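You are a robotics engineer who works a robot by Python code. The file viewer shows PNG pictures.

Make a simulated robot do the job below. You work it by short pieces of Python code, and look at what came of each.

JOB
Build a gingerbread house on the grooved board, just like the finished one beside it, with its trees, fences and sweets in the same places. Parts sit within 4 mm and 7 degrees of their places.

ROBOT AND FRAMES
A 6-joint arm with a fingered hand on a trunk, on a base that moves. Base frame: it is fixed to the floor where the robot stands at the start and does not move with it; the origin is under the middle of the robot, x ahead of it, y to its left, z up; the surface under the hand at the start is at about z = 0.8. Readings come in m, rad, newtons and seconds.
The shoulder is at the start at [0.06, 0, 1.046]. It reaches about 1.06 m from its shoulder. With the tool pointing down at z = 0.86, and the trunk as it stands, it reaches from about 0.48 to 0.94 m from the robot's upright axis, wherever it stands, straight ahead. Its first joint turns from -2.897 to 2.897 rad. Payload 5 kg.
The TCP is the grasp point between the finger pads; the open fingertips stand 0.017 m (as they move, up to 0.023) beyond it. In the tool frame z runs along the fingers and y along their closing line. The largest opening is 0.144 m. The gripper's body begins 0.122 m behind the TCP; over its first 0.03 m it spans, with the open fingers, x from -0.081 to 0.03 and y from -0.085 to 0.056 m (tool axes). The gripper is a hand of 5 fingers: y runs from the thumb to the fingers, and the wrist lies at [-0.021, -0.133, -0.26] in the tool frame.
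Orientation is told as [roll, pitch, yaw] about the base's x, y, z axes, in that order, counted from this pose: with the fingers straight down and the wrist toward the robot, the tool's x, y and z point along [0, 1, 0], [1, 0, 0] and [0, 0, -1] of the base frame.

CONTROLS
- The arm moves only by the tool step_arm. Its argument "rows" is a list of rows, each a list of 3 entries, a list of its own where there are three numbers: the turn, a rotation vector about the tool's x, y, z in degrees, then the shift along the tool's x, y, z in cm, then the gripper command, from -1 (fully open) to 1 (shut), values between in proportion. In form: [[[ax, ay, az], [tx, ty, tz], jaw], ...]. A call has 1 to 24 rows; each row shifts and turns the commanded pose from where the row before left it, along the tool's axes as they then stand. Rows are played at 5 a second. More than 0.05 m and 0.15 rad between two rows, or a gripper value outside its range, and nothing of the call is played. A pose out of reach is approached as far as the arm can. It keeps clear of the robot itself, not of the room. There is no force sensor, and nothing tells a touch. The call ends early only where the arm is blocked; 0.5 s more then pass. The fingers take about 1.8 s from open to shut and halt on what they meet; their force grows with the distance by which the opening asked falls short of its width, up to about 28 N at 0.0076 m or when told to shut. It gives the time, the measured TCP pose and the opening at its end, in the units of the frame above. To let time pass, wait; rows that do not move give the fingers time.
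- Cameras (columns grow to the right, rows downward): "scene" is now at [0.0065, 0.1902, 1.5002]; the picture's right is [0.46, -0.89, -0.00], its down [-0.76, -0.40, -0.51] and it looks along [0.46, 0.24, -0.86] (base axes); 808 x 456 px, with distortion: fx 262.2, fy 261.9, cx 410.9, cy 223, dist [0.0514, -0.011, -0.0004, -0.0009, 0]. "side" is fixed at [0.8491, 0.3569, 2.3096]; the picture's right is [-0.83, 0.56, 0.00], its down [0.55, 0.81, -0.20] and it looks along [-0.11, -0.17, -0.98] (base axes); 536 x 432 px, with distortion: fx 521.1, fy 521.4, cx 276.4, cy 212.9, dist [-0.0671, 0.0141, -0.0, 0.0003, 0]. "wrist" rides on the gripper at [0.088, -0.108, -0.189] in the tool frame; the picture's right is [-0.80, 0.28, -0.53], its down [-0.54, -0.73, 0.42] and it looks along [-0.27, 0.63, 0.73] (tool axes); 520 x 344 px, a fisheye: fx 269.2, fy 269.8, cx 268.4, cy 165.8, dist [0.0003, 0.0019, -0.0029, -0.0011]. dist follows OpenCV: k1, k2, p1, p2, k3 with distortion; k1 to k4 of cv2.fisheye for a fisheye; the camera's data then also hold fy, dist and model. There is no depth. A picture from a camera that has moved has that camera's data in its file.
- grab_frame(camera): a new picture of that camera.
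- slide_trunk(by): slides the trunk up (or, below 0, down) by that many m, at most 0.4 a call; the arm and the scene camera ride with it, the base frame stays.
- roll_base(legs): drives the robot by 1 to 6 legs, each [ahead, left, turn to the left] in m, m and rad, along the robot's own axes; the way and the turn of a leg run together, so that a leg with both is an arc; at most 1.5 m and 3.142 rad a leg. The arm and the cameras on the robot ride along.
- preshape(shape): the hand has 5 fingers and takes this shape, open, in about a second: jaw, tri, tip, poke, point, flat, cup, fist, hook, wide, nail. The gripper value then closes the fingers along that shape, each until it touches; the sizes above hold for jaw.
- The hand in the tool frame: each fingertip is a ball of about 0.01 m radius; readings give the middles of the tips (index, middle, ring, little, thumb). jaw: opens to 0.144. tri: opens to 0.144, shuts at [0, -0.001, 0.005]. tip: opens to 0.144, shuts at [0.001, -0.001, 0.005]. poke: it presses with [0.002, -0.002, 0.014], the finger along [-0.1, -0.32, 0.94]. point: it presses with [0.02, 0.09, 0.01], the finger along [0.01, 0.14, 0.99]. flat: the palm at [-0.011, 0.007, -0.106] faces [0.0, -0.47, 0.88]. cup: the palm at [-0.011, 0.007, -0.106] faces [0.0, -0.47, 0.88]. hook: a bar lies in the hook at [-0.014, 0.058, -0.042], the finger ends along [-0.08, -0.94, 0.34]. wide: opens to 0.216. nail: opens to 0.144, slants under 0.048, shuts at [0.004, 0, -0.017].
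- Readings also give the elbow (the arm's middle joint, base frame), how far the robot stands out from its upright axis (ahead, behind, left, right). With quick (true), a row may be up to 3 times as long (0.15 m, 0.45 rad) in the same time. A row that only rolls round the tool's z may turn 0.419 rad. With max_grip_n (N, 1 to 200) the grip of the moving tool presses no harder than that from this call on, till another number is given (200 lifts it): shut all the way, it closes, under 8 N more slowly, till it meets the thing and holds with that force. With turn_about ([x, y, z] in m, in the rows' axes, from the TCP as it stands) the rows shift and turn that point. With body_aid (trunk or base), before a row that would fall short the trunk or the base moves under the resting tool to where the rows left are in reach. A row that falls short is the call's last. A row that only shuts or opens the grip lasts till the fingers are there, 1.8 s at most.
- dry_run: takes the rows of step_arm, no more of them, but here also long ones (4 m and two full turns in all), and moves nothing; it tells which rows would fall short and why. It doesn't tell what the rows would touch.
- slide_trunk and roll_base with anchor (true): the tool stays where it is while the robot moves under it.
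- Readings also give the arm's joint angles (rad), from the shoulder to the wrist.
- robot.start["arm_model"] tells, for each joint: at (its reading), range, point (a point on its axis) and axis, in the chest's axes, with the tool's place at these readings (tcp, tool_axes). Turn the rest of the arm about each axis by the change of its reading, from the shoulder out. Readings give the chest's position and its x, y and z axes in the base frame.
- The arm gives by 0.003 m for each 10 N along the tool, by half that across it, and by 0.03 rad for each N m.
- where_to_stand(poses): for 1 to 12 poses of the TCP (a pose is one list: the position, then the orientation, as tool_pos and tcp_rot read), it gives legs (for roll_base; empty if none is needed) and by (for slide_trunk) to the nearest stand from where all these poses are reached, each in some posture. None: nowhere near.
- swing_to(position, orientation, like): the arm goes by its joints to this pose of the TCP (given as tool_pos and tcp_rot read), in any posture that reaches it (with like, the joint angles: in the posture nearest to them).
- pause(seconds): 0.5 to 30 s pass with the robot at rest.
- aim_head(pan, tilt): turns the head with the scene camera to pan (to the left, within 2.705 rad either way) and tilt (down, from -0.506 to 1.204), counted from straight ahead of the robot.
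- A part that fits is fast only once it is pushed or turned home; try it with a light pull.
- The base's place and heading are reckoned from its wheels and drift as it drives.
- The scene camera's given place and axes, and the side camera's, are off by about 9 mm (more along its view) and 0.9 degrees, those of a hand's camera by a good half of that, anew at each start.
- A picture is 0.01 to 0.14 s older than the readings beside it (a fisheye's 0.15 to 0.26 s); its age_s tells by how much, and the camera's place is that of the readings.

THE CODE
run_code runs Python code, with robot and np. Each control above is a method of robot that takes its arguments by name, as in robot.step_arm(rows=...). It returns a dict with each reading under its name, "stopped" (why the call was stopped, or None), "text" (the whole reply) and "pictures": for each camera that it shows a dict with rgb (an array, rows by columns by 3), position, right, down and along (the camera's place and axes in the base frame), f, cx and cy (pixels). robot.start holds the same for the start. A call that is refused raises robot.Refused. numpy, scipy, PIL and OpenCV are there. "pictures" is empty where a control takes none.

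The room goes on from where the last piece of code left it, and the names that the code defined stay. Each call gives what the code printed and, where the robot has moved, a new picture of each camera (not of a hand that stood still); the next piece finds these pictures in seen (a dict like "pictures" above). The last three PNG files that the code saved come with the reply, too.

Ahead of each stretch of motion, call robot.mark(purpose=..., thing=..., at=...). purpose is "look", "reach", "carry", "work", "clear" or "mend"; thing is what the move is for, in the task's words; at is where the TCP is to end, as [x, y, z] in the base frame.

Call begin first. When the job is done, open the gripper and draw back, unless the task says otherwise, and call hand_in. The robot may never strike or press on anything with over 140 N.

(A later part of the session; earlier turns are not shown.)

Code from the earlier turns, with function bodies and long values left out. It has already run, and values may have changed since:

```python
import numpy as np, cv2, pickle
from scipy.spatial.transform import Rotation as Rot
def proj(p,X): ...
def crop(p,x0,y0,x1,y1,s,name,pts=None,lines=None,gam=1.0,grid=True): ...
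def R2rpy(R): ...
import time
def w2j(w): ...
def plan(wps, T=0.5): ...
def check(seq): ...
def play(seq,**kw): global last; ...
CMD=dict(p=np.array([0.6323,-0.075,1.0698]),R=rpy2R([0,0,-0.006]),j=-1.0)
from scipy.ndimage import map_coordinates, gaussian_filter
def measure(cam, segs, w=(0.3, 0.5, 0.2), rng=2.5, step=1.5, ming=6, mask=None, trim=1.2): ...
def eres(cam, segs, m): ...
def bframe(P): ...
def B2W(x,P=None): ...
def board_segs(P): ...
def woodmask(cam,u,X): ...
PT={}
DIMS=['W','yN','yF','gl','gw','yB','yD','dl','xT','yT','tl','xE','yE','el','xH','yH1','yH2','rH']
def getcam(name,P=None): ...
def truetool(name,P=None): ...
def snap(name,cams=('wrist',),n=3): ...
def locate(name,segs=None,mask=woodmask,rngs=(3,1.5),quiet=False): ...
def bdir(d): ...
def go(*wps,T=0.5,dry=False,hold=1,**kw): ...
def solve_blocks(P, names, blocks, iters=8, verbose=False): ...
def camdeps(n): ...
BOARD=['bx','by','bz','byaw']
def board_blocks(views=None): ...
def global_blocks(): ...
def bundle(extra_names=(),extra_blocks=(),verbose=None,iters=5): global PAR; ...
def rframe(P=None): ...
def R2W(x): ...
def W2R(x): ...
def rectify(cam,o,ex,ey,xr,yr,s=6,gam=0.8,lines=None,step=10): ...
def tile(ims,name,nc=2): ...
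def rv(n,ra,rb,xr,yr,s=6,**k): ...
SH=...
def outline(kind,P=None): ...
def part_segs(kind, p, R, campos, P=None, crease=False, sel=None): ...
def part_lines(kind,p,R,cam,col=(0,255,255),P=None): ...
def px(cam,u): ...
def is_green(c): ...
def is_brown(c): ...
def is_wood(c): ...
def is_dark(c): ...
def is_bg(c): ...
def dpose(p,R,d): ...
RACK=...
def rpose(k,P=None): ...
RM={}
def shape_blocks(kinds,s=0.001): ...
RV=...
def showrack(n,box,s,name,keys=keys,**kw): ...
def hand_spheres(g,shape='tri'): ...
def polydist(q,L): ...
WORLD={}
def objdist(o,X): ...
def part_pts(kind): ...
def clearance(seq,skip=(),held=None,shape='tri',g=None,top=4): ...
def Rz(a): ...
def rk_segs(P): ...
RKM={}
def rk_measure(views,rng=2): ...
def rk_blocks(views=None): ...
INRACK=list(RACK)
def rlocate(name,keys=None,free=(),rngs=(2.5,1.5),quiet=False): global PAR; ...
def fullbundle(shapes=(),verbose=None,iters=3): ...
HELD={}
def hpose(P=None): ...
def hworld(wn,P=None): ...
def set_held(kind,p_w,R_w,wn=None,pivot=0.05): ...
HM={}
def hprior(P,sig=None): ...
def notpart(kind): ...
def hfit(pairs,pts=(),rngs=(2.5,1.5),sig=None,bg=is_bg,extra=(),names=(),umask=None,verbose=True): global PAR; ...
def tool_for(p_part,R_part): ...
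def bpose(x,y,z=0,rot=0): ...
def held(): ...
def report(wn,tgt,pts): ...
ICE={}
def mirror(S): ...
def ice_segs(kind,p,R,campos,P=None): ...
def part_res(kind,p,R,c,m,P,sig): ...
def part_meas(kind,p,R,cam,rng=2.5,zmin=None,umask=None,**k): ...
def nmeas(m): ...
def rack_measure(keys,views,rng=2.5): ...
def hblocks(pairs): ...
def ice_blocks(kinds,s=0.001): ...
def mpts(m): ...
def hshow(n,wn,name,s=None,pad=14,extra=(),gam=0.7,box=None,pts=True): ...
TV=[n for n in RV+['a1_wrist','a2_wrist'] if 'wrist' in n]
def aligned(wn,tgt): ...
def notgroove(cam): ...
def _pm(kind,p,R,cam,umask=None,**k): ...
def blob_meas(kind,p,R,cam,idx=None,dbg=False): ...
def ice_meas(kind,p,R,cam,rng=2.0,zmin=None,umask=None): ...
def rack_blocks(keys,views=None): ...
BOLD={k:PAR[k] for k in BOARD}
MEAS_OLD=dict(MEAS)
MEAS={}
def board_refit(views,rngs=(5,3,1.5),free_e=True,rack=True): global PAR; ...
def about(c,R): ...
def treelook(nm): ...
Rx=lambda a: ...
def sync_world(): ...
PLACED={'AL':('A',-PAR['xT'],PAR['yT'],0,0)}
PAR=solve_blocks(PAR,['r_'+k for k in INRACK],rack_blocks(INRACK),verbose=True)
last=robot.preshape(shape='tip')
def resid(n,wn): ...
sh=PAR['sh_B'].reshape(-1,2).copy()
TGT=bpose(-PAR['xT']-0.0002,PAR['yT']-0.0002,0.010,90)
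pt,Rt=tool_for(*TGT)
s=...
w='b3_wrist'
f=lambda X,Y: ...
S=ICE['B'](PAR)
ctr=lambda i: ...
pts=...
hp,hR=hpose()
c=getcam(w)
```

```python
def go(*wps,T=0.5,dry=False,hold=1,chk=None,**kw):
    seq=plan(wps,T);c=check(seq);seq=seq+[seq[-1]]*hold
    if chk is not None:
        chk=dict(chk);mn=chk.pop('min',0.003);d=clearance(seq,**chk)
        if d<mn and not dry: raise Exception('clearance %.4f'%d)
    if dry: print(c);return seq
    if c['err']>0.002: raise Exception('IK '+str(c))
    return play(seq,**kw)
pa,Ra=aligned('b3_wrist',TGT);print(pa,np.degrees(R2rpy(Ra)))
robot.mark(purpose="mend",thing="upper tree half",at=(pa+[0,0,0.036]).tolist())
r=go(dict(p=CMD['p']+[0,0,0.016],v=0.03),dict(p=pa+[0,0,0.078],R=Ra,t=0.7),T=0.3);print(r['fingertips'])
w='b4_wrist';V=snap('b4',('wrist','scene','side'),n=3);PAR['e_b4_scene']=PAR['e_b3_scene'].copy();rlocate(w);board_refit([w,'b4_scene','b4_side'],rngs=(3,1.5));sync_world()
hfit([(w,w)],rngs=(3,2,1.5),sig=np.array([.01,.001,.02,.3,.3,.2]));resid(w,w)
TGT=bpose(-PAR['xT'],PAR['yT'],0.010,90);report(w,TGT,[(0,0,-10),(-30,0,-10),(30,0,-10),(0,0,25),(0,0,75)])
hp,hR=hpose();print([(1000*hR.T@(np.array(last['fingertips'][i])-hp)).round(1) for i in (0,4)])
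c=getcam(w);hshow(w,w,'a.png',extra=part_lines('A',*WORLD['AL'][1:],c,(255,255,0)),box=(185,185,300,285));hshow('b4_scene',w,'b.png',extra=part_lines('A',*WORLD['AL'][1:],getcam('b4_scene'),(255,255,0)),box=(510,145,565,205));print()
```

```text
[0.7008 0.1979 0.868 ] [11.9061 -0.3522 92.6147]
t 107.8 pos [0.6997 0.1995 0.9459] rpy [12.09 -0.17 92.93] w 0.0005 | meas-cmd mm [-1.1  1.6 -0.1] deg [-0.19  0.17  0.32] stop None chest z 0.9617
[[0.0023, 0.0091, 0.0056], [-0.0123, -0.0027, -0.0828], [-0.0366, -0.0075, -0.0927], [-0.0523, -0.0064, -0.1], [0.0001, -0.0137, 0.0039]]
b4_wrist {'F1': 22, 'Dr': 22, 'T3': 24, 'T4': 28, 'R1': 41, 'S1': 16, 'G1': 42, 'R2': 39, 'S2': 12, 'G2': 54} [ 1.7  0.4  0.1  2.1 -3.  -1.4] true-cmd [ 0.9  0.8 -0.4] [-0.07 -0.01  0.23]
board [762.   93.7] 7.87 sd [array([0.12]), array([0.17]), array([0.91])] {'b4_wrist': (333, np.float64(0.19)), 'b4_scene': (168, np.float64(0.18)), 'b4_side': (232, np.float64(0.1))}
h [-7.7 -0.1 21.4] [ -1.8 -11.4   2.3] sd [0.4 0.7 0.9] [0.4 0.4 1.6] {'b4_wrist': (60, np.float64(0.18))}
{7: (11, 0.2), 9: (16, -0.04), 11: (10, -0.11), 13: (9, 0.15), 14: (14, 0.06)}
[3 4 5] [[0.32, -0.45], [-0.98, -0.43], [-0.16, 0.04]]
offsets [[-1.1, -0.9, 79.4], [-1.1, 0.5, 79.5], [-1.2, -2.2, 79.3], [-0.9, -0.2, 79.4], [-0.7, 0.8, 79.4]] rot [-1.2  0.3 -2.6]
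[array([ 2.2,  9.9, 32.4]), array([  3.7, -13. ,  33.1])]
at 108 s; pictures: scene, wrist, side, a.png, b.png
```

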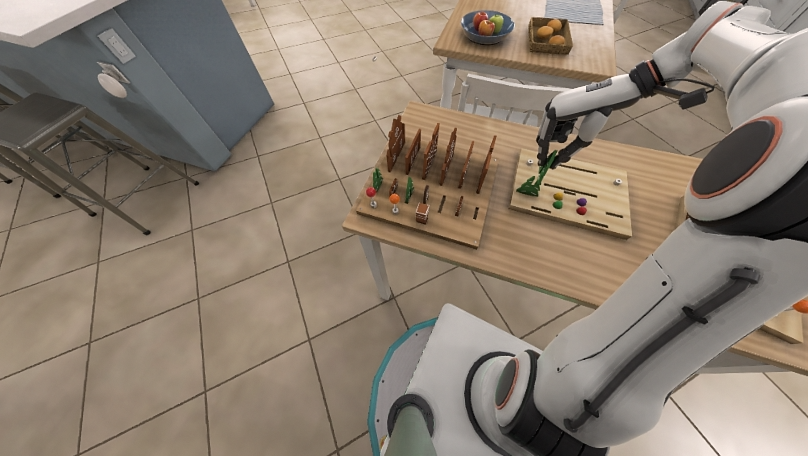

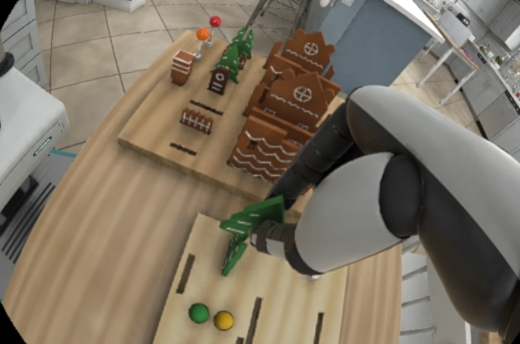

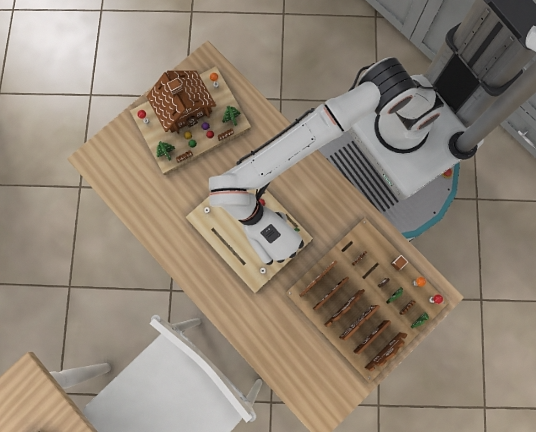

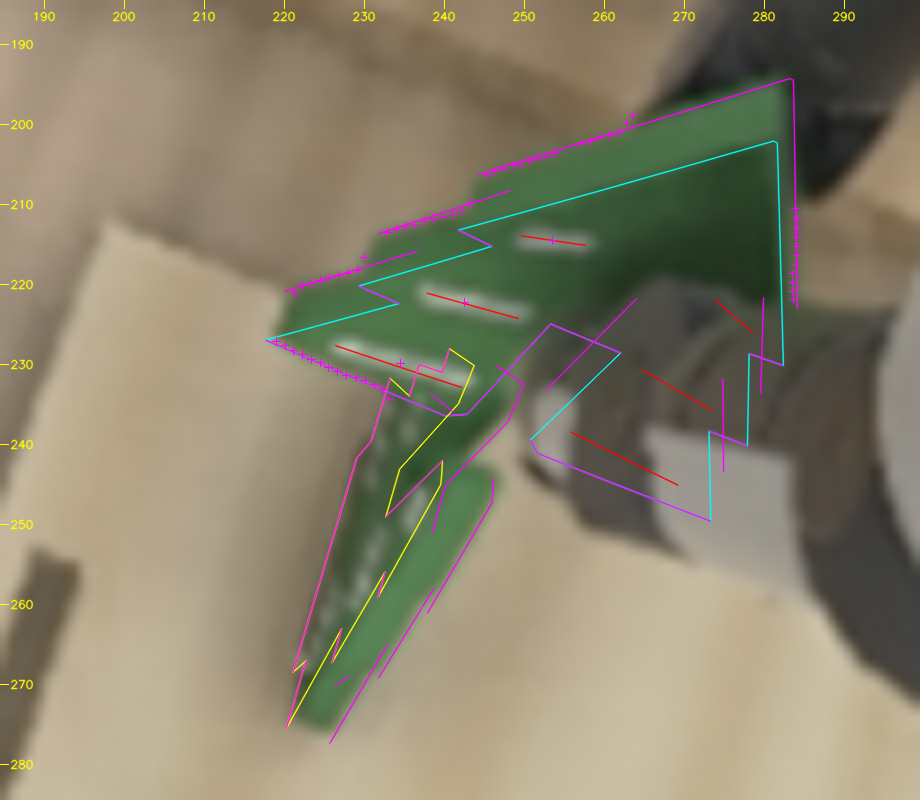

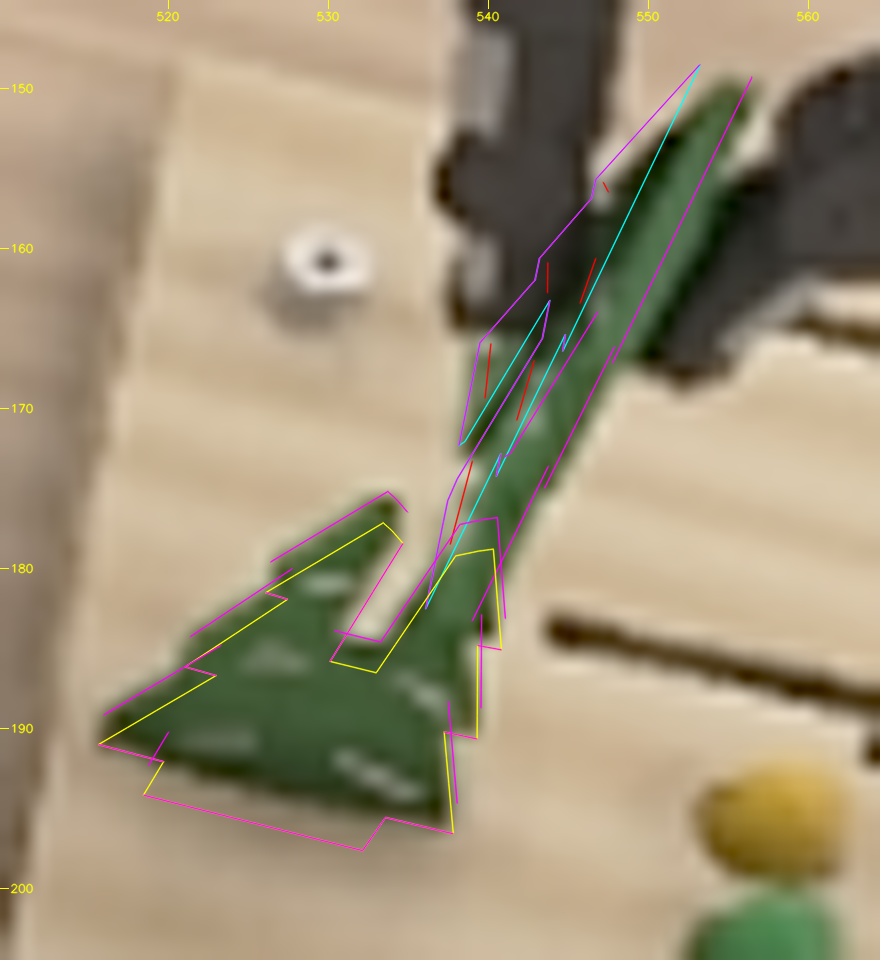

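```python
lib10=r'''
QM={}
def qpose(k,P=None):
    P=P or PAR;kind,x,y,z,rot=PLACED[k];o,R=bframe(P);return dpose(o+R@np.array([x,y,z]),R@(Rz(rot) if np.ndim(rot)==0 else rot),P.get('q_'+k,np.zeros(6)))
QSIG=np.array([.001,.0007,.0004,.04,.004,.015])
def qblocks(keys,views):
    B=[(camdeps(n)+['q_'+k,'bx','by','byaw','sh_'+PLACED[k][0]],lambda P,k=k,n=n,m=m:part_res(PLACED[k][0],*qpose(k,P),getcam(n,P),m,P,0.6),1.0) for (k,n),m in QM.items() if k in keys and n in views]
    return B+[(['q_'+k],lambda P,k=k:P['q_'+k]/QS.get(k,QSIG),None) for k in keys]
QS={}
def qfit(keys,views,rngs=(2.5,1.5),bg=is_wood,verbose=True,umask=None):
    global PAR
    for k in keys: PAR.setdefault('q_'+k,np.zeros(6))
    for rng in rngs:
        for k in keys:
            for n in views:
                m=part_meas(PLACED[k][0],*qpose(k),getcam(n),rng=rng if 'wrist' in n else min(rng,1.5),zmin=0.002 if PLACED[k][3]==0 else None,off=2.0 if 'wrist' in n else 1.3,bg=bg,umask=umask)
                if nmeas(m)>=4: QM[k,n]=m
                else: QM.pop((k,n),None)
        PAR=solve_blocks(PAR,['q_'+k for k in keys],qblocks(keys,views))
    for k in keys:
        WORLD[k]=(PLACED[k][0],*qpose(k))
        if verbose: print(k,(PAR['q_'+k][:3]*1000).round(1),np.degrees(PAR['q_'+k][3:]).round(1),'sd',solve_blocks.sd['q_'+k][:3].round(1),np.degrees(solve_blocks.sd['q_'+k][3:]/1000).round(1),{n:nmeas(m) for (kk,n),m in QM.items() if kk==k and n in views})
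def sync_world():
    for n,q in dict(gR=(.03,-.066),gP=(.03,-.036),gY=(-.03,-.036),gG=(-.03,-.066)).items(): WORLD[n]=('sph',B2W([*q,.006]),.011)
    for n,s_ in (('sL',-1),('sR',1)): WORLD[n]=('sph',B2W([s_*.12,.065,.006]),.01)
    for k in PLACED: WORLD[k]=(PLACED[k][0],*qpose(k))
    for k in INRACK: WORLD[k]=(RACK[k][0],*rpose(k))
def qlines(c,keys=None,col=(255,255,0)): return sum([part_lines(PLACED[k][0],*qpose(k),c,col) for k in (keys or PLACED)],[])
def look(nm,cams=('wrist','scene','side'),n=3,board=True):
    global LASTSCENE
    V=snap(nm,cams,n=n);vs=[nm+'_'+c for c in cams]
    if 'scene' in cams: PAR['e_'+nm+'_scene']=np.zeros(6)
    if 'wrist' in cams:
        PAR['e_'+nm+'_wrist']=np.zeros(6)
        if INRACK: rlocate(nm+'_wrist',quiet=True)
    if board: board_refit(vs,rngs=(3,1.5));sync_world()
    if 'wrist' in cams:
        p,R=truetool(nm+'_wrist');print('true-cmd',((p-CMD['p'])*1000).round(1),np.degrees(Rot.from_matrix(R@CMD['R'].T).as_rotvec()).round(2))
    return nm+'_wrist'
'''
open('lib10.py','w').write(lib10); exec(lib10)
qfit(['AL'],['b4_wrist','b4_scene','b3_wrist','b3_scene'])
hfit([(w,w),('b4_scene',w),('b3_wrist','b3_wrist'),('b3_scene','b3_wrist')],rngs=(1.5,1.5),sig=np.array([.01,.001,.02,.3,.3,.2]));resid(w,w)
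pA,RA=qpose('AL');TGT=(pA+RA@[0,0,0.010],RA@Rz(90));report(w,TGT,[(0,0,-10),(-30,0,-10),(30,0,-10),(0,0,25),(0,0,75)])
c=getcam(w);hshow(w,w,'a.png',extra=qlines(c),box=(185,185,300,285));print()
```

```text
AL [-1.   0.   0.1] [-0.  -0.  -0.1] sd [0.3 0.3 0.3] [0.3 0.2 0.5] {'b4_wrist': 39, 'b4_scene': 37, 'b3_wrist': 36, 'b3_scene': 27}
h [-8.8 -1.2 23.4] [ -1.  -11.7   4.9] sd [0.2 0.3 0.3] [0.2 0.2 0.7] {'b4_wrist': (61, np.float64(0.18)), 'b4_scene': (36, np.float64(0.44)), 'b3_wrist': (53, np.float64(0.16)), 'b3_scene': (19, np.float64(0.47))}
{7: (9, -0.04), 9: (18, -0.11), 11: (10, -0.14), 13: (10, 0.09), 14: (14, 0.13)}
[4 5] [[-0.86, -0.48], [0.08, -0.17]]
offsets [[-1.6, -1.8, 81.4], [-1.6, -1.8, 81.4], [-1.6, -1.8, 81.5], [-1.7, -1.7, 81.4], [-1.7, -1.7, 81.4]] rot [-0.1 -0.1  0. ]
at 108 s; pictures: a.png
```

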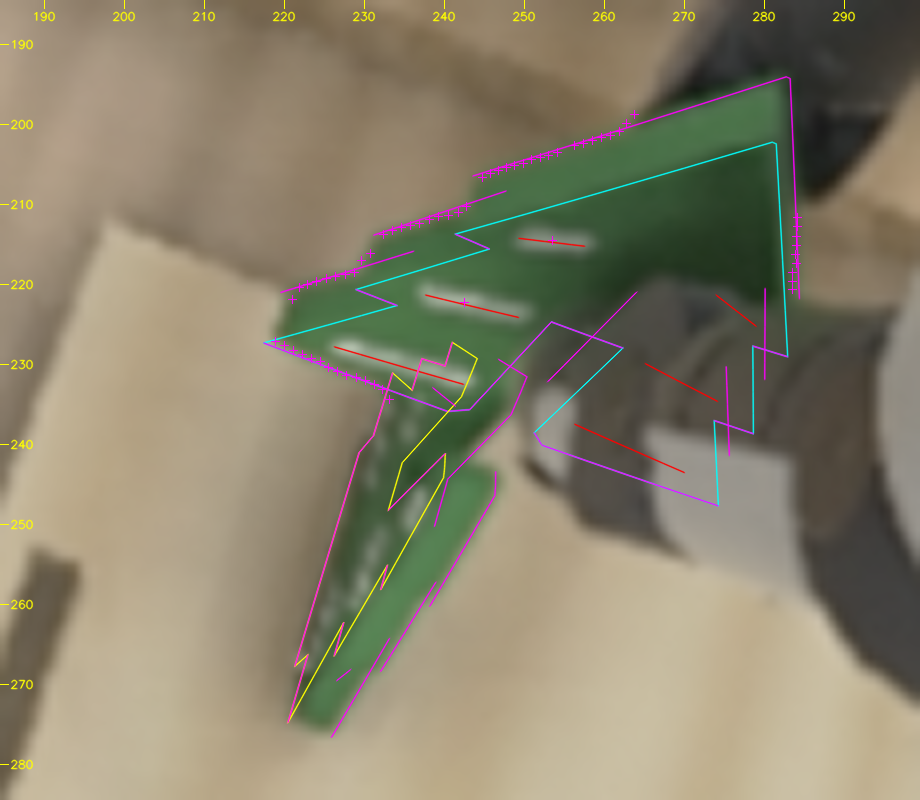

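```python
import matplotlib; matplotlib.use('Agg'); import matplotlib.pyplot as plt
PO=dict(PAR);PO.update(BOLD)
def prof(n,A,B,d,rng=8,P=PAR,N=150):
    c=getcam(n,P);t=np.linspace(0,1,N);s=np.arange(-rng,rng,0.1)
    X=(np.array(A)+t[:,None]*(np.array(B)-np.array(A)))[:,None]+s[None,:,None]*1e-3*np.array(d);uv=proj(c,X.reshape(-1,3))
    v=np.stack([map_coordinates(c['rgb'][...,k],[uv[:,1],uv[:,0]],order=3).reshape(N,-1).mean(0) for k in range(3)],1)
    return s,v,1/np.linalg.norm(uv[10]-uv[0])
fig,ax=plt.subplots(3,3,figsize=(15,12));ax=ax.ravel()
by=bframe(PO)[1][:,1]
for a,(n,x0,x1,y) in zip(ax,[('y3_wrist',-.127,-.097,-.05),('y3_wrist',-.09,-.05,-.094),('v7_wrist',.05,.09,-.094),('v1_wrist',-.06,.06,.09),('v1_scene',-.06,.06,.09),('v0_side',-.06,.06,.09)]):
    s,v,sc=prof(n,B2W([x0,y,0],PO),B2W([x1,y,0],PO),by,rng=12,P=PO);g=v[:,1];lin=(g/255)**2.2
    nm=lambda z:(z-z.min())/(np.mean(np.r_[z[:15],z[-15:]])-z.min())
    a.plot(s,nm(g));a.plot(s,nm(lin));a.grid();w_=lambda z:(nm(z)<.5).sum()*.1;area=lambda z:(1-nm(z)).sum()*.1
    a.set_title('%s %.2fmm/px srgb %.1f lin %.1f'%(n,sc,w_(g),w_(lin)))
for a,(n,k,z) in zip(ax[6:],[('v0_side','R1',.099),('v1_scene','S1',.066),('b2_wrist','S1',.066)]):
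    p,R=rpose(k);s,v,sc=prof(n,p+R@[-.058,0,z],p+R@[-.02,0,z],R[:,1],rng=14);a.plot(s,v);a.grid();a.set_title('%s %s %.2f'%(n,k,sc))
plt.tight_layout();plt.savefig('a.png',dpi=80)
```

```text
Traceback (most recent call last):
  File "code67", line 2, in <module>
    import matplotlib; matplotlib.use('Agg'); import matplotlib.pyplot as plt
    ^^^^^^^^^^^^^^^^^
ModuleNotFoundError: No module named 'matplotlib'
at 108 s; pictures: none, as the robot has not moved
```

```python
PO=dict(PAR);PO.update(BOLD)
def prof(n,A,B,d,rng=8,P=None,N=150):
    c=getcam(n,P);t=np.linspace(0,1,N);s=np.arange(-rng,rng,0.1)
    X=(np.array(A)+t[:,None]*(np.array(B)-np.array(A)))[:,None]+s[None,:,None]*1e-3*np.array(d);uv=proj(c,X.reshape(-1,3))
    v=np.stack([map_coordinates(c['rgb'][...,k],[uv[:,1],uv[:,0]],order=3).reshape(N,-1).mean(0) for k in range(3)],1)
    u=uv.reshape(N,-1,2);tg=u[-1,len(s)//2]-u[0,len(s)//2];tg/=np.linalg.norm(tg);dd=u[N//2,len(s)//2+5]-u[N//2,len(s)//2-5]
    return s,v,1/abs(dd[0]*tg[1]-dd[1]*tg[0])
def plot(s,ys,title,W=480,H=330):
    im=np.full((H,W,3),255,np.uint8);lo,hi=min(y.min() for y in ys),max(y.max() for y in ys)
    for x in range(int(s[0]),int(s[-1])+1): X=int((x-s[0])/(s[-1]-s[0])*W);cv2.line(im,(X,0),(X,H),(150,150,150) if x%5==0 else (230,230,230),1)
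    for y,col in zip(ys,[(255,0,0),(0,160,0),(0,0,255)]): cv2.polylines(im,[np.stack([(s-s[0])/(s[-1]-s[0])*W,H-10-(y-lo)/(hi-lo)*(H-40)],1).astype(np.int32)],False,col,1,cv2.LINE_AA)
    cv2.putText(im,title,(5,15),0,0.45,(0,0,0),1,cv2.LINE_AA);return im
by=bframe(PO)[1][:,1];ims=[]
for n,x0,x1,y in [('y3_wrist',-.127,-.097,-.05),('y3_wrist',-.09,-.05,-.094),('v7_wrist',.05,.09,-.094),('v1_wrist',-.06,.06,.09),('v1_scene',-.06,.06,.09),('v0_side',-.06,.06,.09)]:
    s,v,sc=prof(n,B2W([x0,y,0],PO),B2W([x1,y,0],PO),by,rng=12,P=PO);g=v[:,1];lin=(g/255)**2.2
    nm=lambda z:(z-z.min())/(np.mean(np.r_[z[:15],z[-15:]])-z.min());w_=lambda z:(nm(z)<.5).sum()*.1
    ims.append(plot(s,[nm(g),nm(lin)],'%s %.2fmm/px srgb %.1f lin %.1f'%(n,sc,w_(g),w_(lin))))
for n,k,z in [('v0_side','R1',.099),('v1_scene','S1',.066),('b2_wrist','S1',.066)]:
    p,R=rpose(k);s,v,sc=prof(n,p+R@[-.058,0,z],p+R@[-.02,0,z],R[:,1],rng=12);ims.append(plot(s,list(v.T),'%s %s %.2f'%(n,k,sc)))
tile(ims,'a.png',3)
```

```text
at 108 s; pictures: a.png
```

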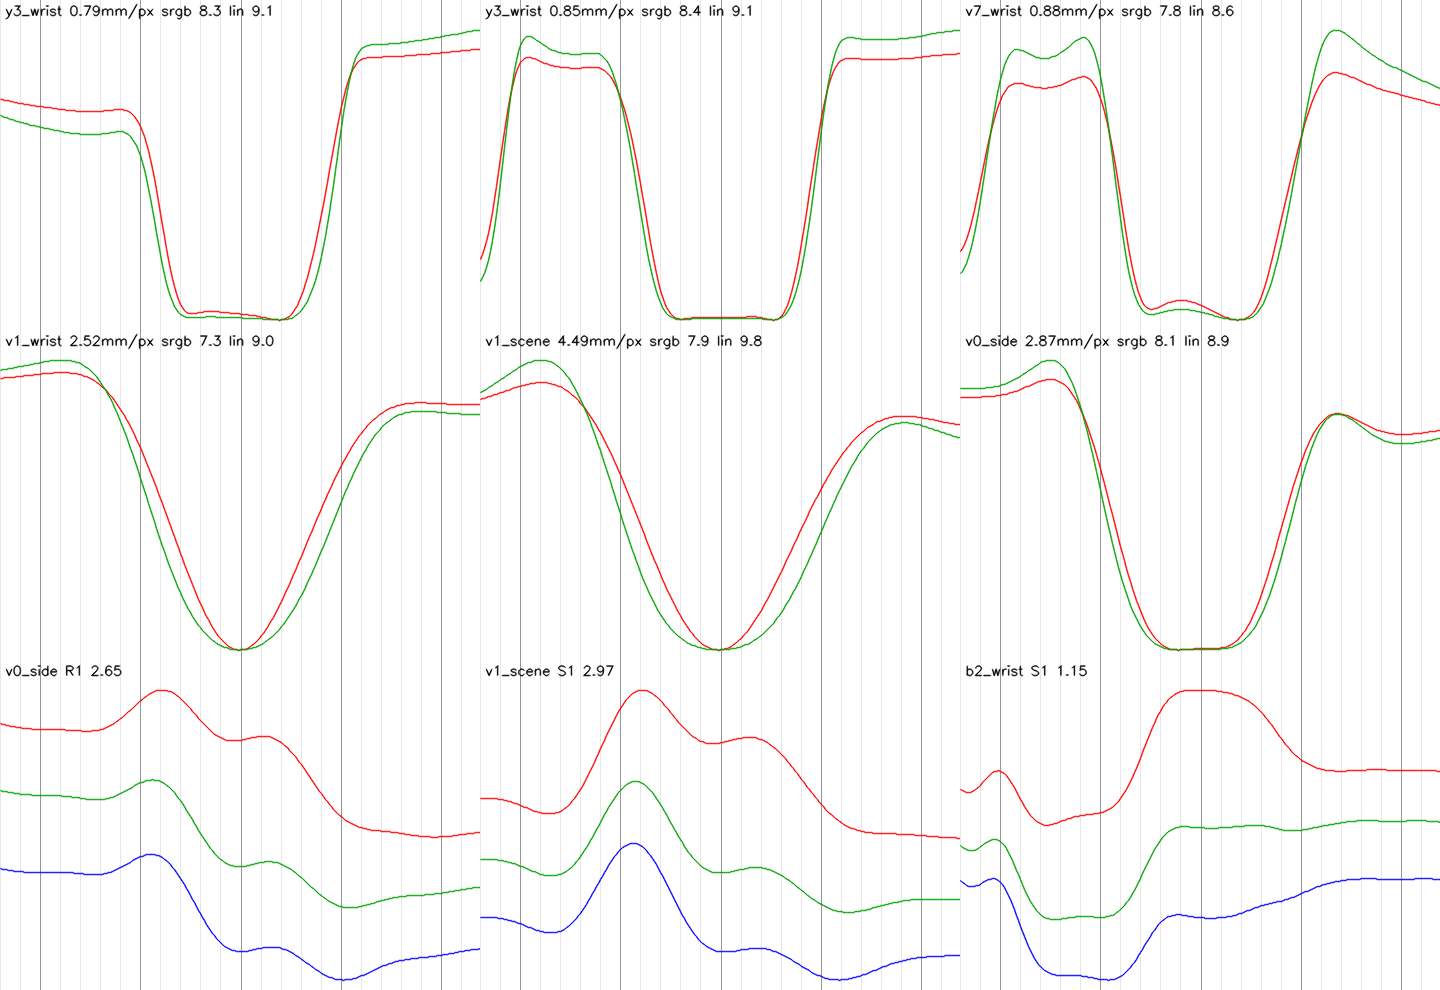

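```python
def chan(p,w):
    key='lin'+str(w)
    if key not in p['cache']: p['cache'][key]=((255*(np.clip(p['rgb'],0,255)/255)**2.2)@np.array(w,np.float32)).astype(np.float32)
    return p['cache'][key]
BNEW={k:PAR[k] for k in BOARD};MEAS_NEW=dict(MEAS)
PAR.update(BOLD);PAR['bias']=0.0;PAR['gw']=0.0044
segs=board_segs(PAR);MEAS={n:measure(getcam(n),segs,rng=1.5,mask=woodmask,ming=10) for n in MEAS_OLD}
RM.clear();RKM.clear()
early=RV+['a1_wrist','a2_wrist','a1_scene'];mid=['a4_wrist','a5_wrist','a7_wrist','a10_wrist','a13_wrist','b1_wrist'];late=['b2_wrist','b3_wrist','b4_wrist']
def remeasure(rng):
    rack_measure(list(RACK),early,rng);rack_measure([k for k in RACK if k!='T1'],mid,rng);rack_measure([k for k in RACK if k not in('T1','T2')],late,rng);rk_measure([n for n in early+mid+late if 'side' not in n])
remeasure(2)
_bundle_names=lambda:BOARD+['bias','dwrist','dscene','dside','b0']+DIMS+['p_'+n for n in PT]+['e_'+n for n in set(list(MEAS)+early+mid+late) if 'e_'+n in PAR]
def fullbundle(shapes='',ices='',verbose=None,iters=3):
    global PAR
    names=_bundle_names()+['r_'+k for k in RACK]+['ryaw','rk','th']+['sh_'+k for k in shapes]+['ic_'+k for k in ices]+['yi']
    PAR=solve_blocks(PAR,names,global_blocks()+rack_blocks(list(RACK))+rk_blocks()+shape_blocks(shapes,0.0008)+ice_blocks(ices)+[(['rk'],lambda P:(P['rk']-[-.01,-.01,.31,0])/[.003,.003,.003,.0003],None)],iters=iters,verbose=verbose)
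t0=time.time()
fullbundle(shapes=['A','B','G','S','Rf','F','D'],ices='A',verbose=BOARD+['bias','dwrist','dscene','dside','gw','gl','tl','el','dl','rH','yB','yD','xT','yT','xE','yE','th','yi','ryaw','sh_A','sh_B','sh_G','sh_S','sh_Rf','sh_F','sh_D']+['r_'+k for k in RACK]);print(time.time()-t0)
```

```text
bx [770.03] +- [0.18]
  by [92.85] +- [0.17]
  bz [819.7] +- [0.2]
  byaw [102.25] +- [0.7]
  bias [0.21] +- [0.2]
  dwrist [ -1.24   2.27   5.43 -10.1   -3.07  -0.98] +- [0.21 0.22 0.21 0.55 0.54 0.61]
  dscene [-0.25  3.3  -9.3  -5.92  5.7   2.88] +- [0.83 1.04 0.84 1.28 1.22 1.08]
  dside [-3.46  1.24 -2.55 -0.87  0.88 12.24] +- [4.81 5.48 1.13 3.63 3.14 1.14]
  gw [4.49] +- [0.03]
  gl [71.25] +- [0.12]
  tl [20.9] +- [0.08]
  el [25.9] +- [0.06]
  dl [16.07] +- [0.18]
  rH [11.93] +- [0.07]
  yB [89.75] +- [0.09]
  yD [-11.4] +- [0.09]
  xT [112.11] +- [0.1]
  yT [-49.98] +- [0.06]
  xE [70.03] +- [0.07]
  yE [-93.97] +- [0.07]
  th [6.71] +- [0.09]
  yi [3.6] +- [0.13]
  ryaw [142.71] +- [0.94]
  sh_A [19.   -9.8  19.    0.   30.63  0.31 18.98 24.19 24.39 24.53 15.17 45.99 18.96 46.41  8.69 67.82  6.8  66.66  3.97 64.55  3.7  33.99] +- [0.8  0.8  0.8  0.8  0.38 0.72 0.35 0.63 0.3  0.58 0.4  0.74 0.39 0.72 0.33 0.6  0.73 0.64 0.21 0.65 0.26 0.47]
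  sh_B [  3.87  24.76   4.11  -7.     6.2  -10.    30.04  -9.98  19.88  14.51  24.39  14.59  14.47  35.8   18.61  36.38   0.56  75.04] +- [0.41 0.54 0.59 0.8  0.8  0.8  0.6  0.77 0.44 0.65 0.36 0.69 0.39 0.69 0.34 0.67 0.35 0.66]
  sh_G [ 70.17 -10.    70.1   62.42  56.62  75.94  56.31  37.73  47.84  37.74  47.65  84.44  36.01  96.92  42.73 103.35  43.98 109.72  35.99 117.58  30.88 116.17
  23.6  108.66   0.7  131.69] +- [0.21 0.8  0.18 0.44 0.35 0.51 0.3  0.72 0.21 0.68 0.22 0.44 0.39 0.43 0.46 0.55 0.48 0.55 0.54 0.53 0.59 0.55 0.38 0.43 0.63 0.63]
  sh_S [ 41.23 -10.    41.16  28.25  49.35  28.17  48.76 -10.    61.58 -10.    61.84  66.66] +- [0.58 0.8  0.54 0.7  0.47 0.68 0.63 0.8  0.28 0.8  0.31 0.34]
  sh_Rf [ 64.15 -10.    64.47  99.63  13.69  99.35  13.84  85.1 ] +- [0.14 0.8  0.18 0.3  0.36 0.29 0.33 0.28]
  sh_F [26.02 -9.96 24.58 26.18 19.85 30.39 15.13 26.16  9.84 30.68  4.78 26.42 -0.22 30.73] +- [0.33 0.8  0.24 0.64 0.59 0.6  0.57 0.58 0.66 0.65 0.6  0.6  0.74 0.72]
  sh_D [ 14.96 -10.    14.71  35.98  13.06  43.17   7.83  48.92   0.01  51.01] +- [0.26 0.8  0.17 0.78 0.52 0.72 0.73 0.72 0.8  0.79]
  r_T1 [-0.29 -0.14  0.33  2.67  0.17  2.46] +- [0.2  0.28 0.21 4.26 1.68 4.83]
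  r_F1 [-0.39 -0.58 -0.67 -0.78 -0.05  1.47] +- [ 0.23  0.35  0.31 10.4   2.89  5.48]
  r_T2 [-0.46 -0.11  0.2   4.86 -1.65 -3.02] +- [0.22 0.31 0.23 4.69 2.31 5.59]
  r_Dr [-0.42  0.09  0.15 -0.48 -0.26  1.35] +- [0.24 0.42 0.37 9.27 2.84 7.51]
  r_T3 [-0.54  0.16  0.22  6.    2.27  3.68] +- [0.24 0.42 0.26 6.95 2.43 6.93]
  r_F2 [-0.52 -0.88 -0.18  3.37 -0.1   1.49] +- [ 0.36  0.59  0.38 11.63  2.99  7.75]
  r_T4 [-0.55  0.49 -0.01 10.21  0.87  2.08] +- [0.28 0.51 0.27 7.26 2.32 6.81]
  r_R1 [-0.6  -0.35  0.46 -0.52 -0.05 -1.76] +- [0.22 0.27 0.24 1.99 1.88 1.55]
  r_S1 [-0.72 -0.08  0.26 -1.39  0.64  1.15] +- [0.27 0.34 0.3  3.93 2.69 2.65]
  r_G1 [-0.57  0.5   1.45  1.01  2.07  2.7 ] +- [0.26 0.42 0.26 3.23 2.02 3.28]
  r_R2 [-0.74  0.46  0.07 -5.14  2.3  -2.44] +- [0.29 0.54 0.28 5.51 2.58 3.97]
  r_S2 [ -1.05  -0.21   0.01 -12.79  -0.31   3.27] +- [0.35 0.59 0.32 8.25 2.83 5.33]
  r_G2 [-0.32  1.7   0.26 -1.17  1.45  0.59] +- [0.32 0.48 0.32 4.02 2.58 2.86]
23.699127435684204
at 108 s; pictures: none, as the robot has not moved
```

```python
PAR['th']=0.0069;PAR['bias']=0.0
sh=PAR['sh_A'].reshape(-1,2).copy();sh[0]=[.020,-.010];sh[1]=[.020,0];sh[2]=[.0302,0];PAR['sh_A']=sh.ravel()
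BOLD={k:PAR[k] for k in BOARD};MEAS_OLD=dict(MEAS);MEAS={};PAR.update({k:BNEW[k] for k in ('bx','by','byaw')})
board_refit(['a13_wrist','a13_scene','a13_side','b3_wrist','b4_wrist','b4_scene','b4_side','b3_scene'],rngs=(2,1.5));sync_world()
qfit(['AL'],['b4_wrist','b4_scene','b3_wrist','b3_scene','a13_wrist','a13_scene'])
for prs in ([(w,w),('b3_wrist','b3_wrist')],[(w,w),('b4_scene',w),('b3_wrist','b3_wrist'),('b3_scene','b3_wrist')]):
    hfit(prs,rngs=(1.5,1.5),sig=np.array([.01,.001,.02,.3,.3,.2]));resid(w,w)
    pA,RA=qpose('AL');TGT=(pA+RA@[0,0,0.010],RA@Rz(90));report(w,TGT,[(0,0,-10),(-30,0,-10),(30,0,-10),(0,0,25),(0,0,75)])
hshow('b4_scene',w,'b.png',extra=qlines(getcam('b4_scene')),box=(510,145,565,205));print()
```

```text
board [762.  94.] 7.95 sd [array([0.07]), array([0.09]), array([0.46])] {'a13_wrist': (361, np.float64(0.09)), 'a13_scene': (168, np.float64(0.12)), 'a13_side': (380, np.float64(0.07)), 'b3_wrist': (367, np.float64(0.12)), 'b4_wrist': (332, np.float64(0.14)), 'b4_scene': (176, np.float64(0.12)), 'b4_side': (233, np.float64(0.07)), 'b3_scene': (174, np.float64(0.12))}
AL [-0.5  0.2  0.5] [ 0.3 -0.  -0.5] sd [0.2 0.2 0.3] [0.2 0.2 0.4] {'b4_wrist': 36, 'b4_scene': 36, 'b3_wrist': 34, 'b3_scene': 27, 'a13_wrist': 37, 'a13_scene': 37}
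h [-8.7 -1.1 22.9] [ -1.1 -11.7   5.7] sd [0.3 0.5 0.8] [0.3 0.2 1.3] {'b4_wrist': (37, np.float64(0.19)), 'b3_wrist': (51, np.float64(0.16))}
{7: (4, 0.17), 9: (2, 1.17), 11: (9, -0.16), 13: (10, 0.09), 14: (12, 0.15)}
[3 4 5] [[0.06, -0.25], [-1.03, -0.33], [-0.08, 0.1]]
offsets [[-1.6, -0.7, 81.0], [-1.6, -1.3, 81.1], [-1.6, -0.1, 81.0], [-1.5, -0.6, 81.0], [-1.4, -0.5, 81.0]] rot [-0.1  0.1  1.1]
h [-9.2 -1.7 23.9] [ -0.8 -11.8   6.3] sd [0.2 0.2 0.3] [0.2 0.2 0.7] {'b4_wrist': (36, np.float64(0.18)), 'b4_scene': (31, np.float64(0.26)), 'b3_wrist': (50, np.float64(0.17)), 'b3_scene': (16, np.float64(0.5))}
{7: (3, 0.02), 9: (2, 1.08), 11: (9, -0.16), 13: (10, 0.06), 14: (12, 0.11)}
[3 4 5] [[0.07, -0.24], [-0.94, -0.38], [0.03, -0.0]]
offsets [[-1.8, -0.9, 82.1], [-1.8, -1.8, 82.1], [-1.8, -0.0, 82.1], [-1.8, -1.1, 82.1], [-1.8, -1.3, 82.1]] rot [0.2 0.  1.7]
at 108 s; pictures: b.png
```

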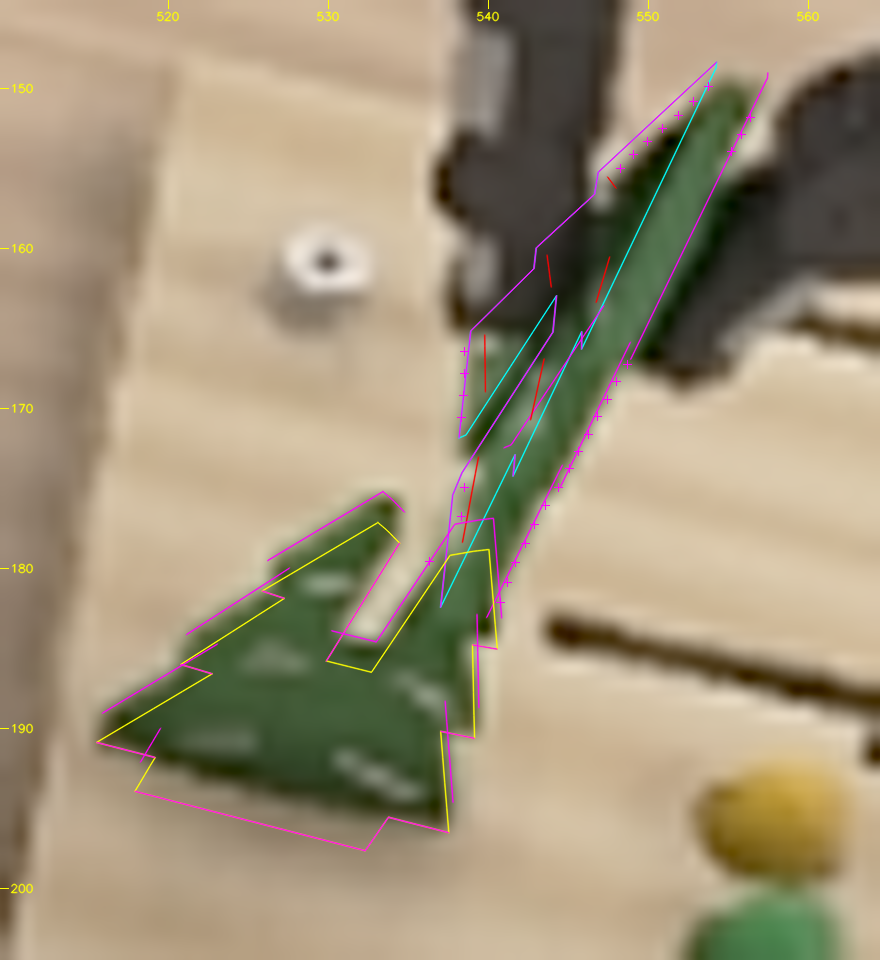

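```python
hfit([(w,w),('b3_wrist','b3_wrist')],rngs=(1.5,),sig=np.array([.01,.001,.02,.3,.3,.2]))
pa,Ra=aligned(w,TGT);print((pa-CMD['p'])*1000)
r=go(dict(p=pa+[0,0,0.076],R=Ra,t=0.5),dict(p=pa+[0,0,0.073],t=0.3),dict(p=pa+[0,0,0.052],v=0.035),T=0.2);print(r['fingertips'])
w=look('b5');qfit(['AL'],[w,'b5_scene'])
hfit([(w,w)],rngs=(2,1.5),sig=np.array([.01,.001,.02,.3,.3,.2]));resid(w,w)
pA,RA=qpose('AL');TGT=(pA+RA@[0,0,0.010],RA@Rz(90));report(w,TGT,[(0,0,-10),(-30,0,-10),(30,0,-10),(0,0,25),(0,0,75)])
c=getcam(w);hshow(w,w,'a.png',extra=qlines(c),box=(185,185,300,285));hshow('b5_scene',w,'b.png',extra=qlines(getcam('b5_scene')),box=(510,145,565,205));print()
```

```text
h [-8.7 -1.  23. ] [ -1.1 -11.7   6.1] sd [0.3 0.5 0.8] [0.3 0.2 1.3] {'b4_wrist': (35, np.float64(0.19)), 'b3_wrist': (49, np.float64(0.17))}
[  1.9148   0.6756 -81.0753]
t 109.6 pos [0.7016 0.2004 0.9167] rpy [11.57 -0.29 91.1 ] w 0.0005 | meas-cmd mm [-1.1  1.9 -0.3] deg [-0.14 -0.17 -0.07] stop None chest z 0.9617
[[0.0023, 0.0091, 0.0056], [-0.0123, -0.0027, -0.0828], [-0.0366, -0.0075, -0.0927], [-0.0523, -0.0064, -0.1], [0.0001, -0.0137, 0.0039]]
board [762.1  94. ] 7.87 sd [array([0.12]), array([0.16]), array([0.84])] {'b5_wrist': (353, np.float64(0.11)), 'b5_scene': (174, np.float64(0.12)), 'b5_side': (242, np.float64(0.07))}
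true-cmd [-1.1  1.3  2.3] [ 0.03 -0.18 -0.11]
AL [-0.5  0.2  0.2] [ 0.9 -0.  -0.5] sd [0.4 0.4 0.4] [0.4 0.2 0.7] {'b5_wrist': 28, 'b5_scene': 26}
h [-8.2 -0.8 22.5] [ -1.5 -11.5   4.1] sd [0.4 0.7 1. ] [0.4 0.4 1.8] {'b5_wrist': (58, np.float64(0.11))}
{7: (10, 0.11), 9: (17, 0.02), 11: (10, -0.06), 13: (9, -0.02), 14: (12, 0.06)}
[3 4 5] [[0.02, -0.45], [-1.01, -0.37], [-0.43, 0.12]]
offsets [[-0.4, -0.5, 53.3], [-0.3, 0.6, 53.8], [-0.4, -1.7, 52.9], [0.2, -0.2, 53.3], [0.9, 0.2, 53.3]] rot [-0.5  0.9 -2.1]
at 110 s; pictures: scene, wrist, side, a.png, b.png
```

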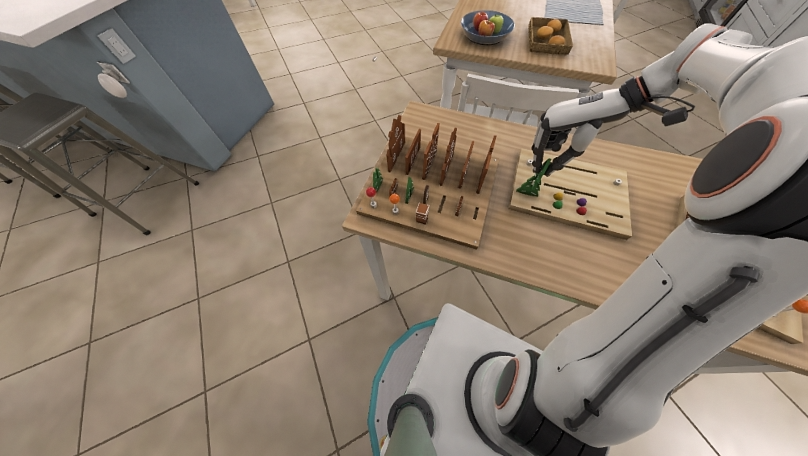

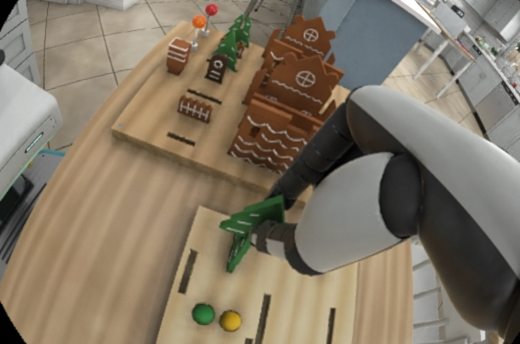

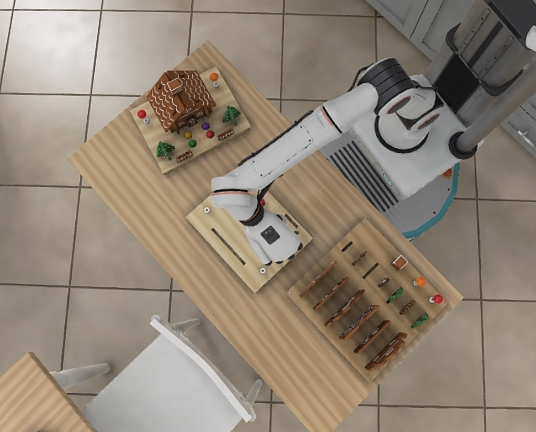

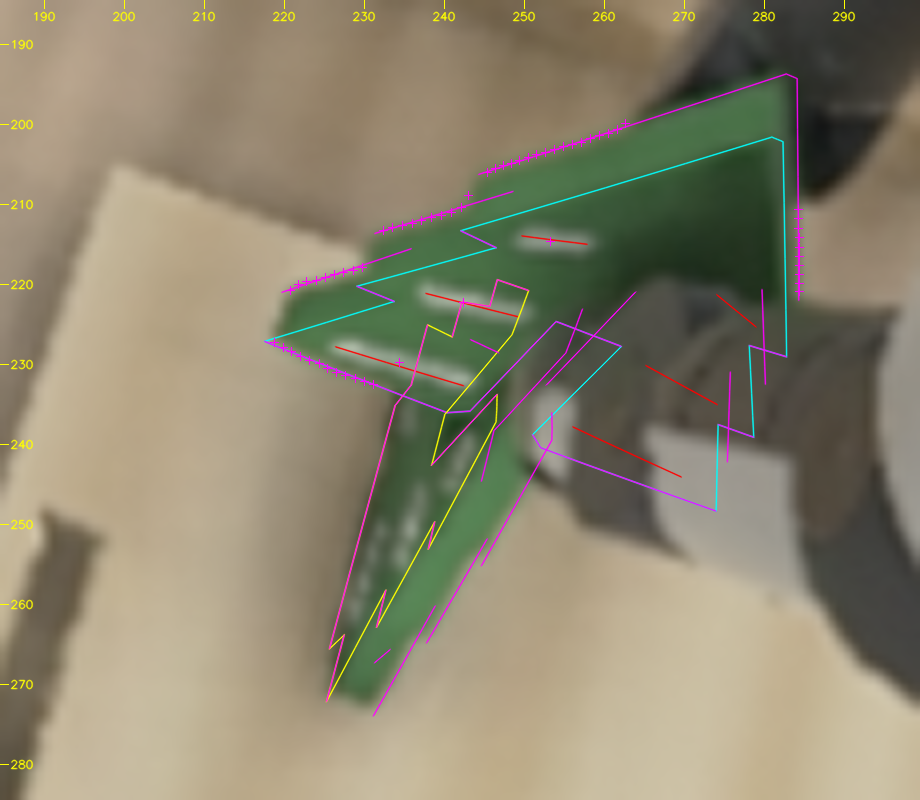

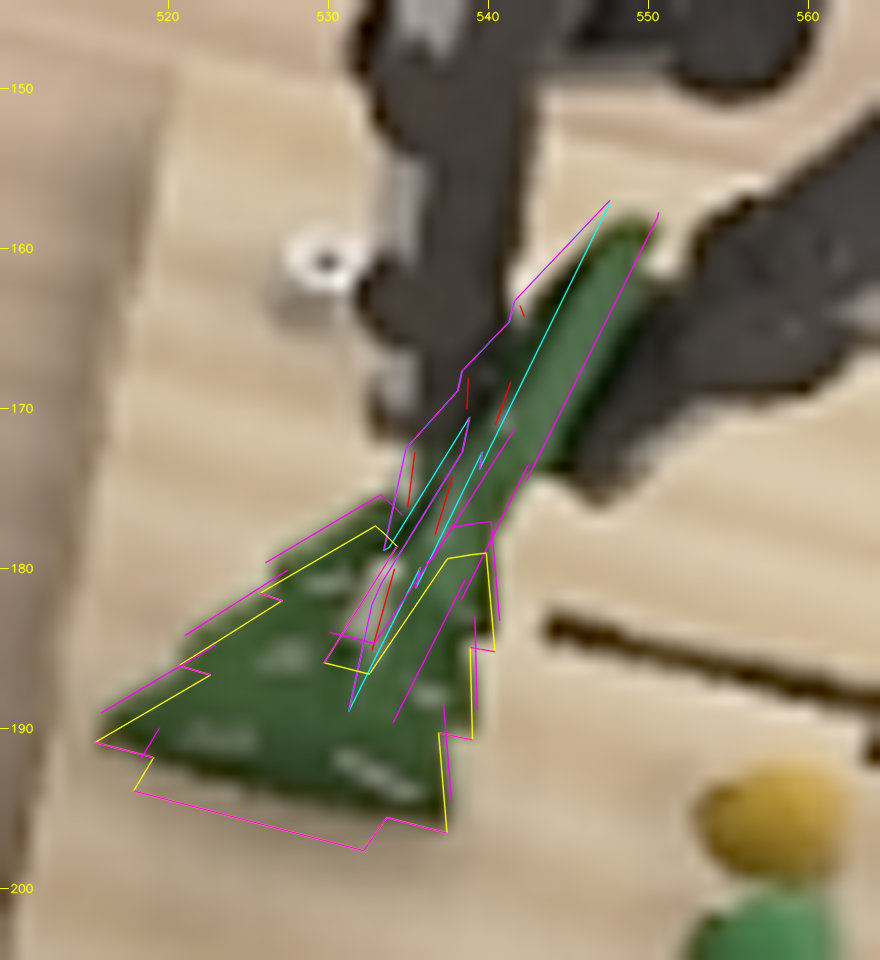

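```python
r=go(dict(p=pa+[0,0,0.0362],R=Rz(0.8)@Ra,v=0.025),T=0.3,hold=1);print(r['fingertips'])
r=play([(CMD['p'],CMD['R'],w2j(x)) for x in (0.0,0.004,0.008,0.010,0.010)]);print(r['fingertips'])
w=look('b6',board=False);locate(w);c=getcam(w)
crop(c,185,185,300,285,9,'a.png',lines=qlines(c)+part_lines('B',*TGT,c),gam=0.7);c=getcam('b6_scene');crop(c,510,145,565,205,16,'b.png',lines=qlines(c)+part_lines('B',*TGT,c),gam=0.7);print()
```

```text
t 110.9 pos [0.7028 0.2008 0.9034] rpy [11.69 -0.52 92.07] w 0.0004 | meas-cmd mm [0.1 2.3 2.2] deg [ 0.09 -0.05  0.1 ] stop None chest z 0.9618
[[0.0015, 0.0079, 0.0059], [-0.0123, -0.0027, -0.0828], [-0.0353, -0.0056, -0.0933], [-0.0523, -0.0064, -0.1], [0.0005, -0.0141, 0.004]]
t 112.7 pos [0.7017 0.199  0.9005] rpy [11.69 -0.4  92.07] w 0.0089 | meas-cmd mm [-1.   0.5 -0.7] deg [-0.02 -0.05  0.1 ] stop None chest z 0.9616
[[0.001, 0.0169, 0.0068], [-0.0123, -0.0027, -0.0828], [-0.0353, -0.0056, -0.0933], [-0.0523, -0.0064, -0.1], [-0.0008, -0.0167, 0.0038]]
true-cmd [-0.4  0.6  0.2] [ 0.01 -0.13  0.13]
b6_wrist 369 0.12 [ 0.3  0.6 -0.4  0.7  0.1 -0.4]
at 113 s; pictures: scene, wrist, side, a.png, b.png
```

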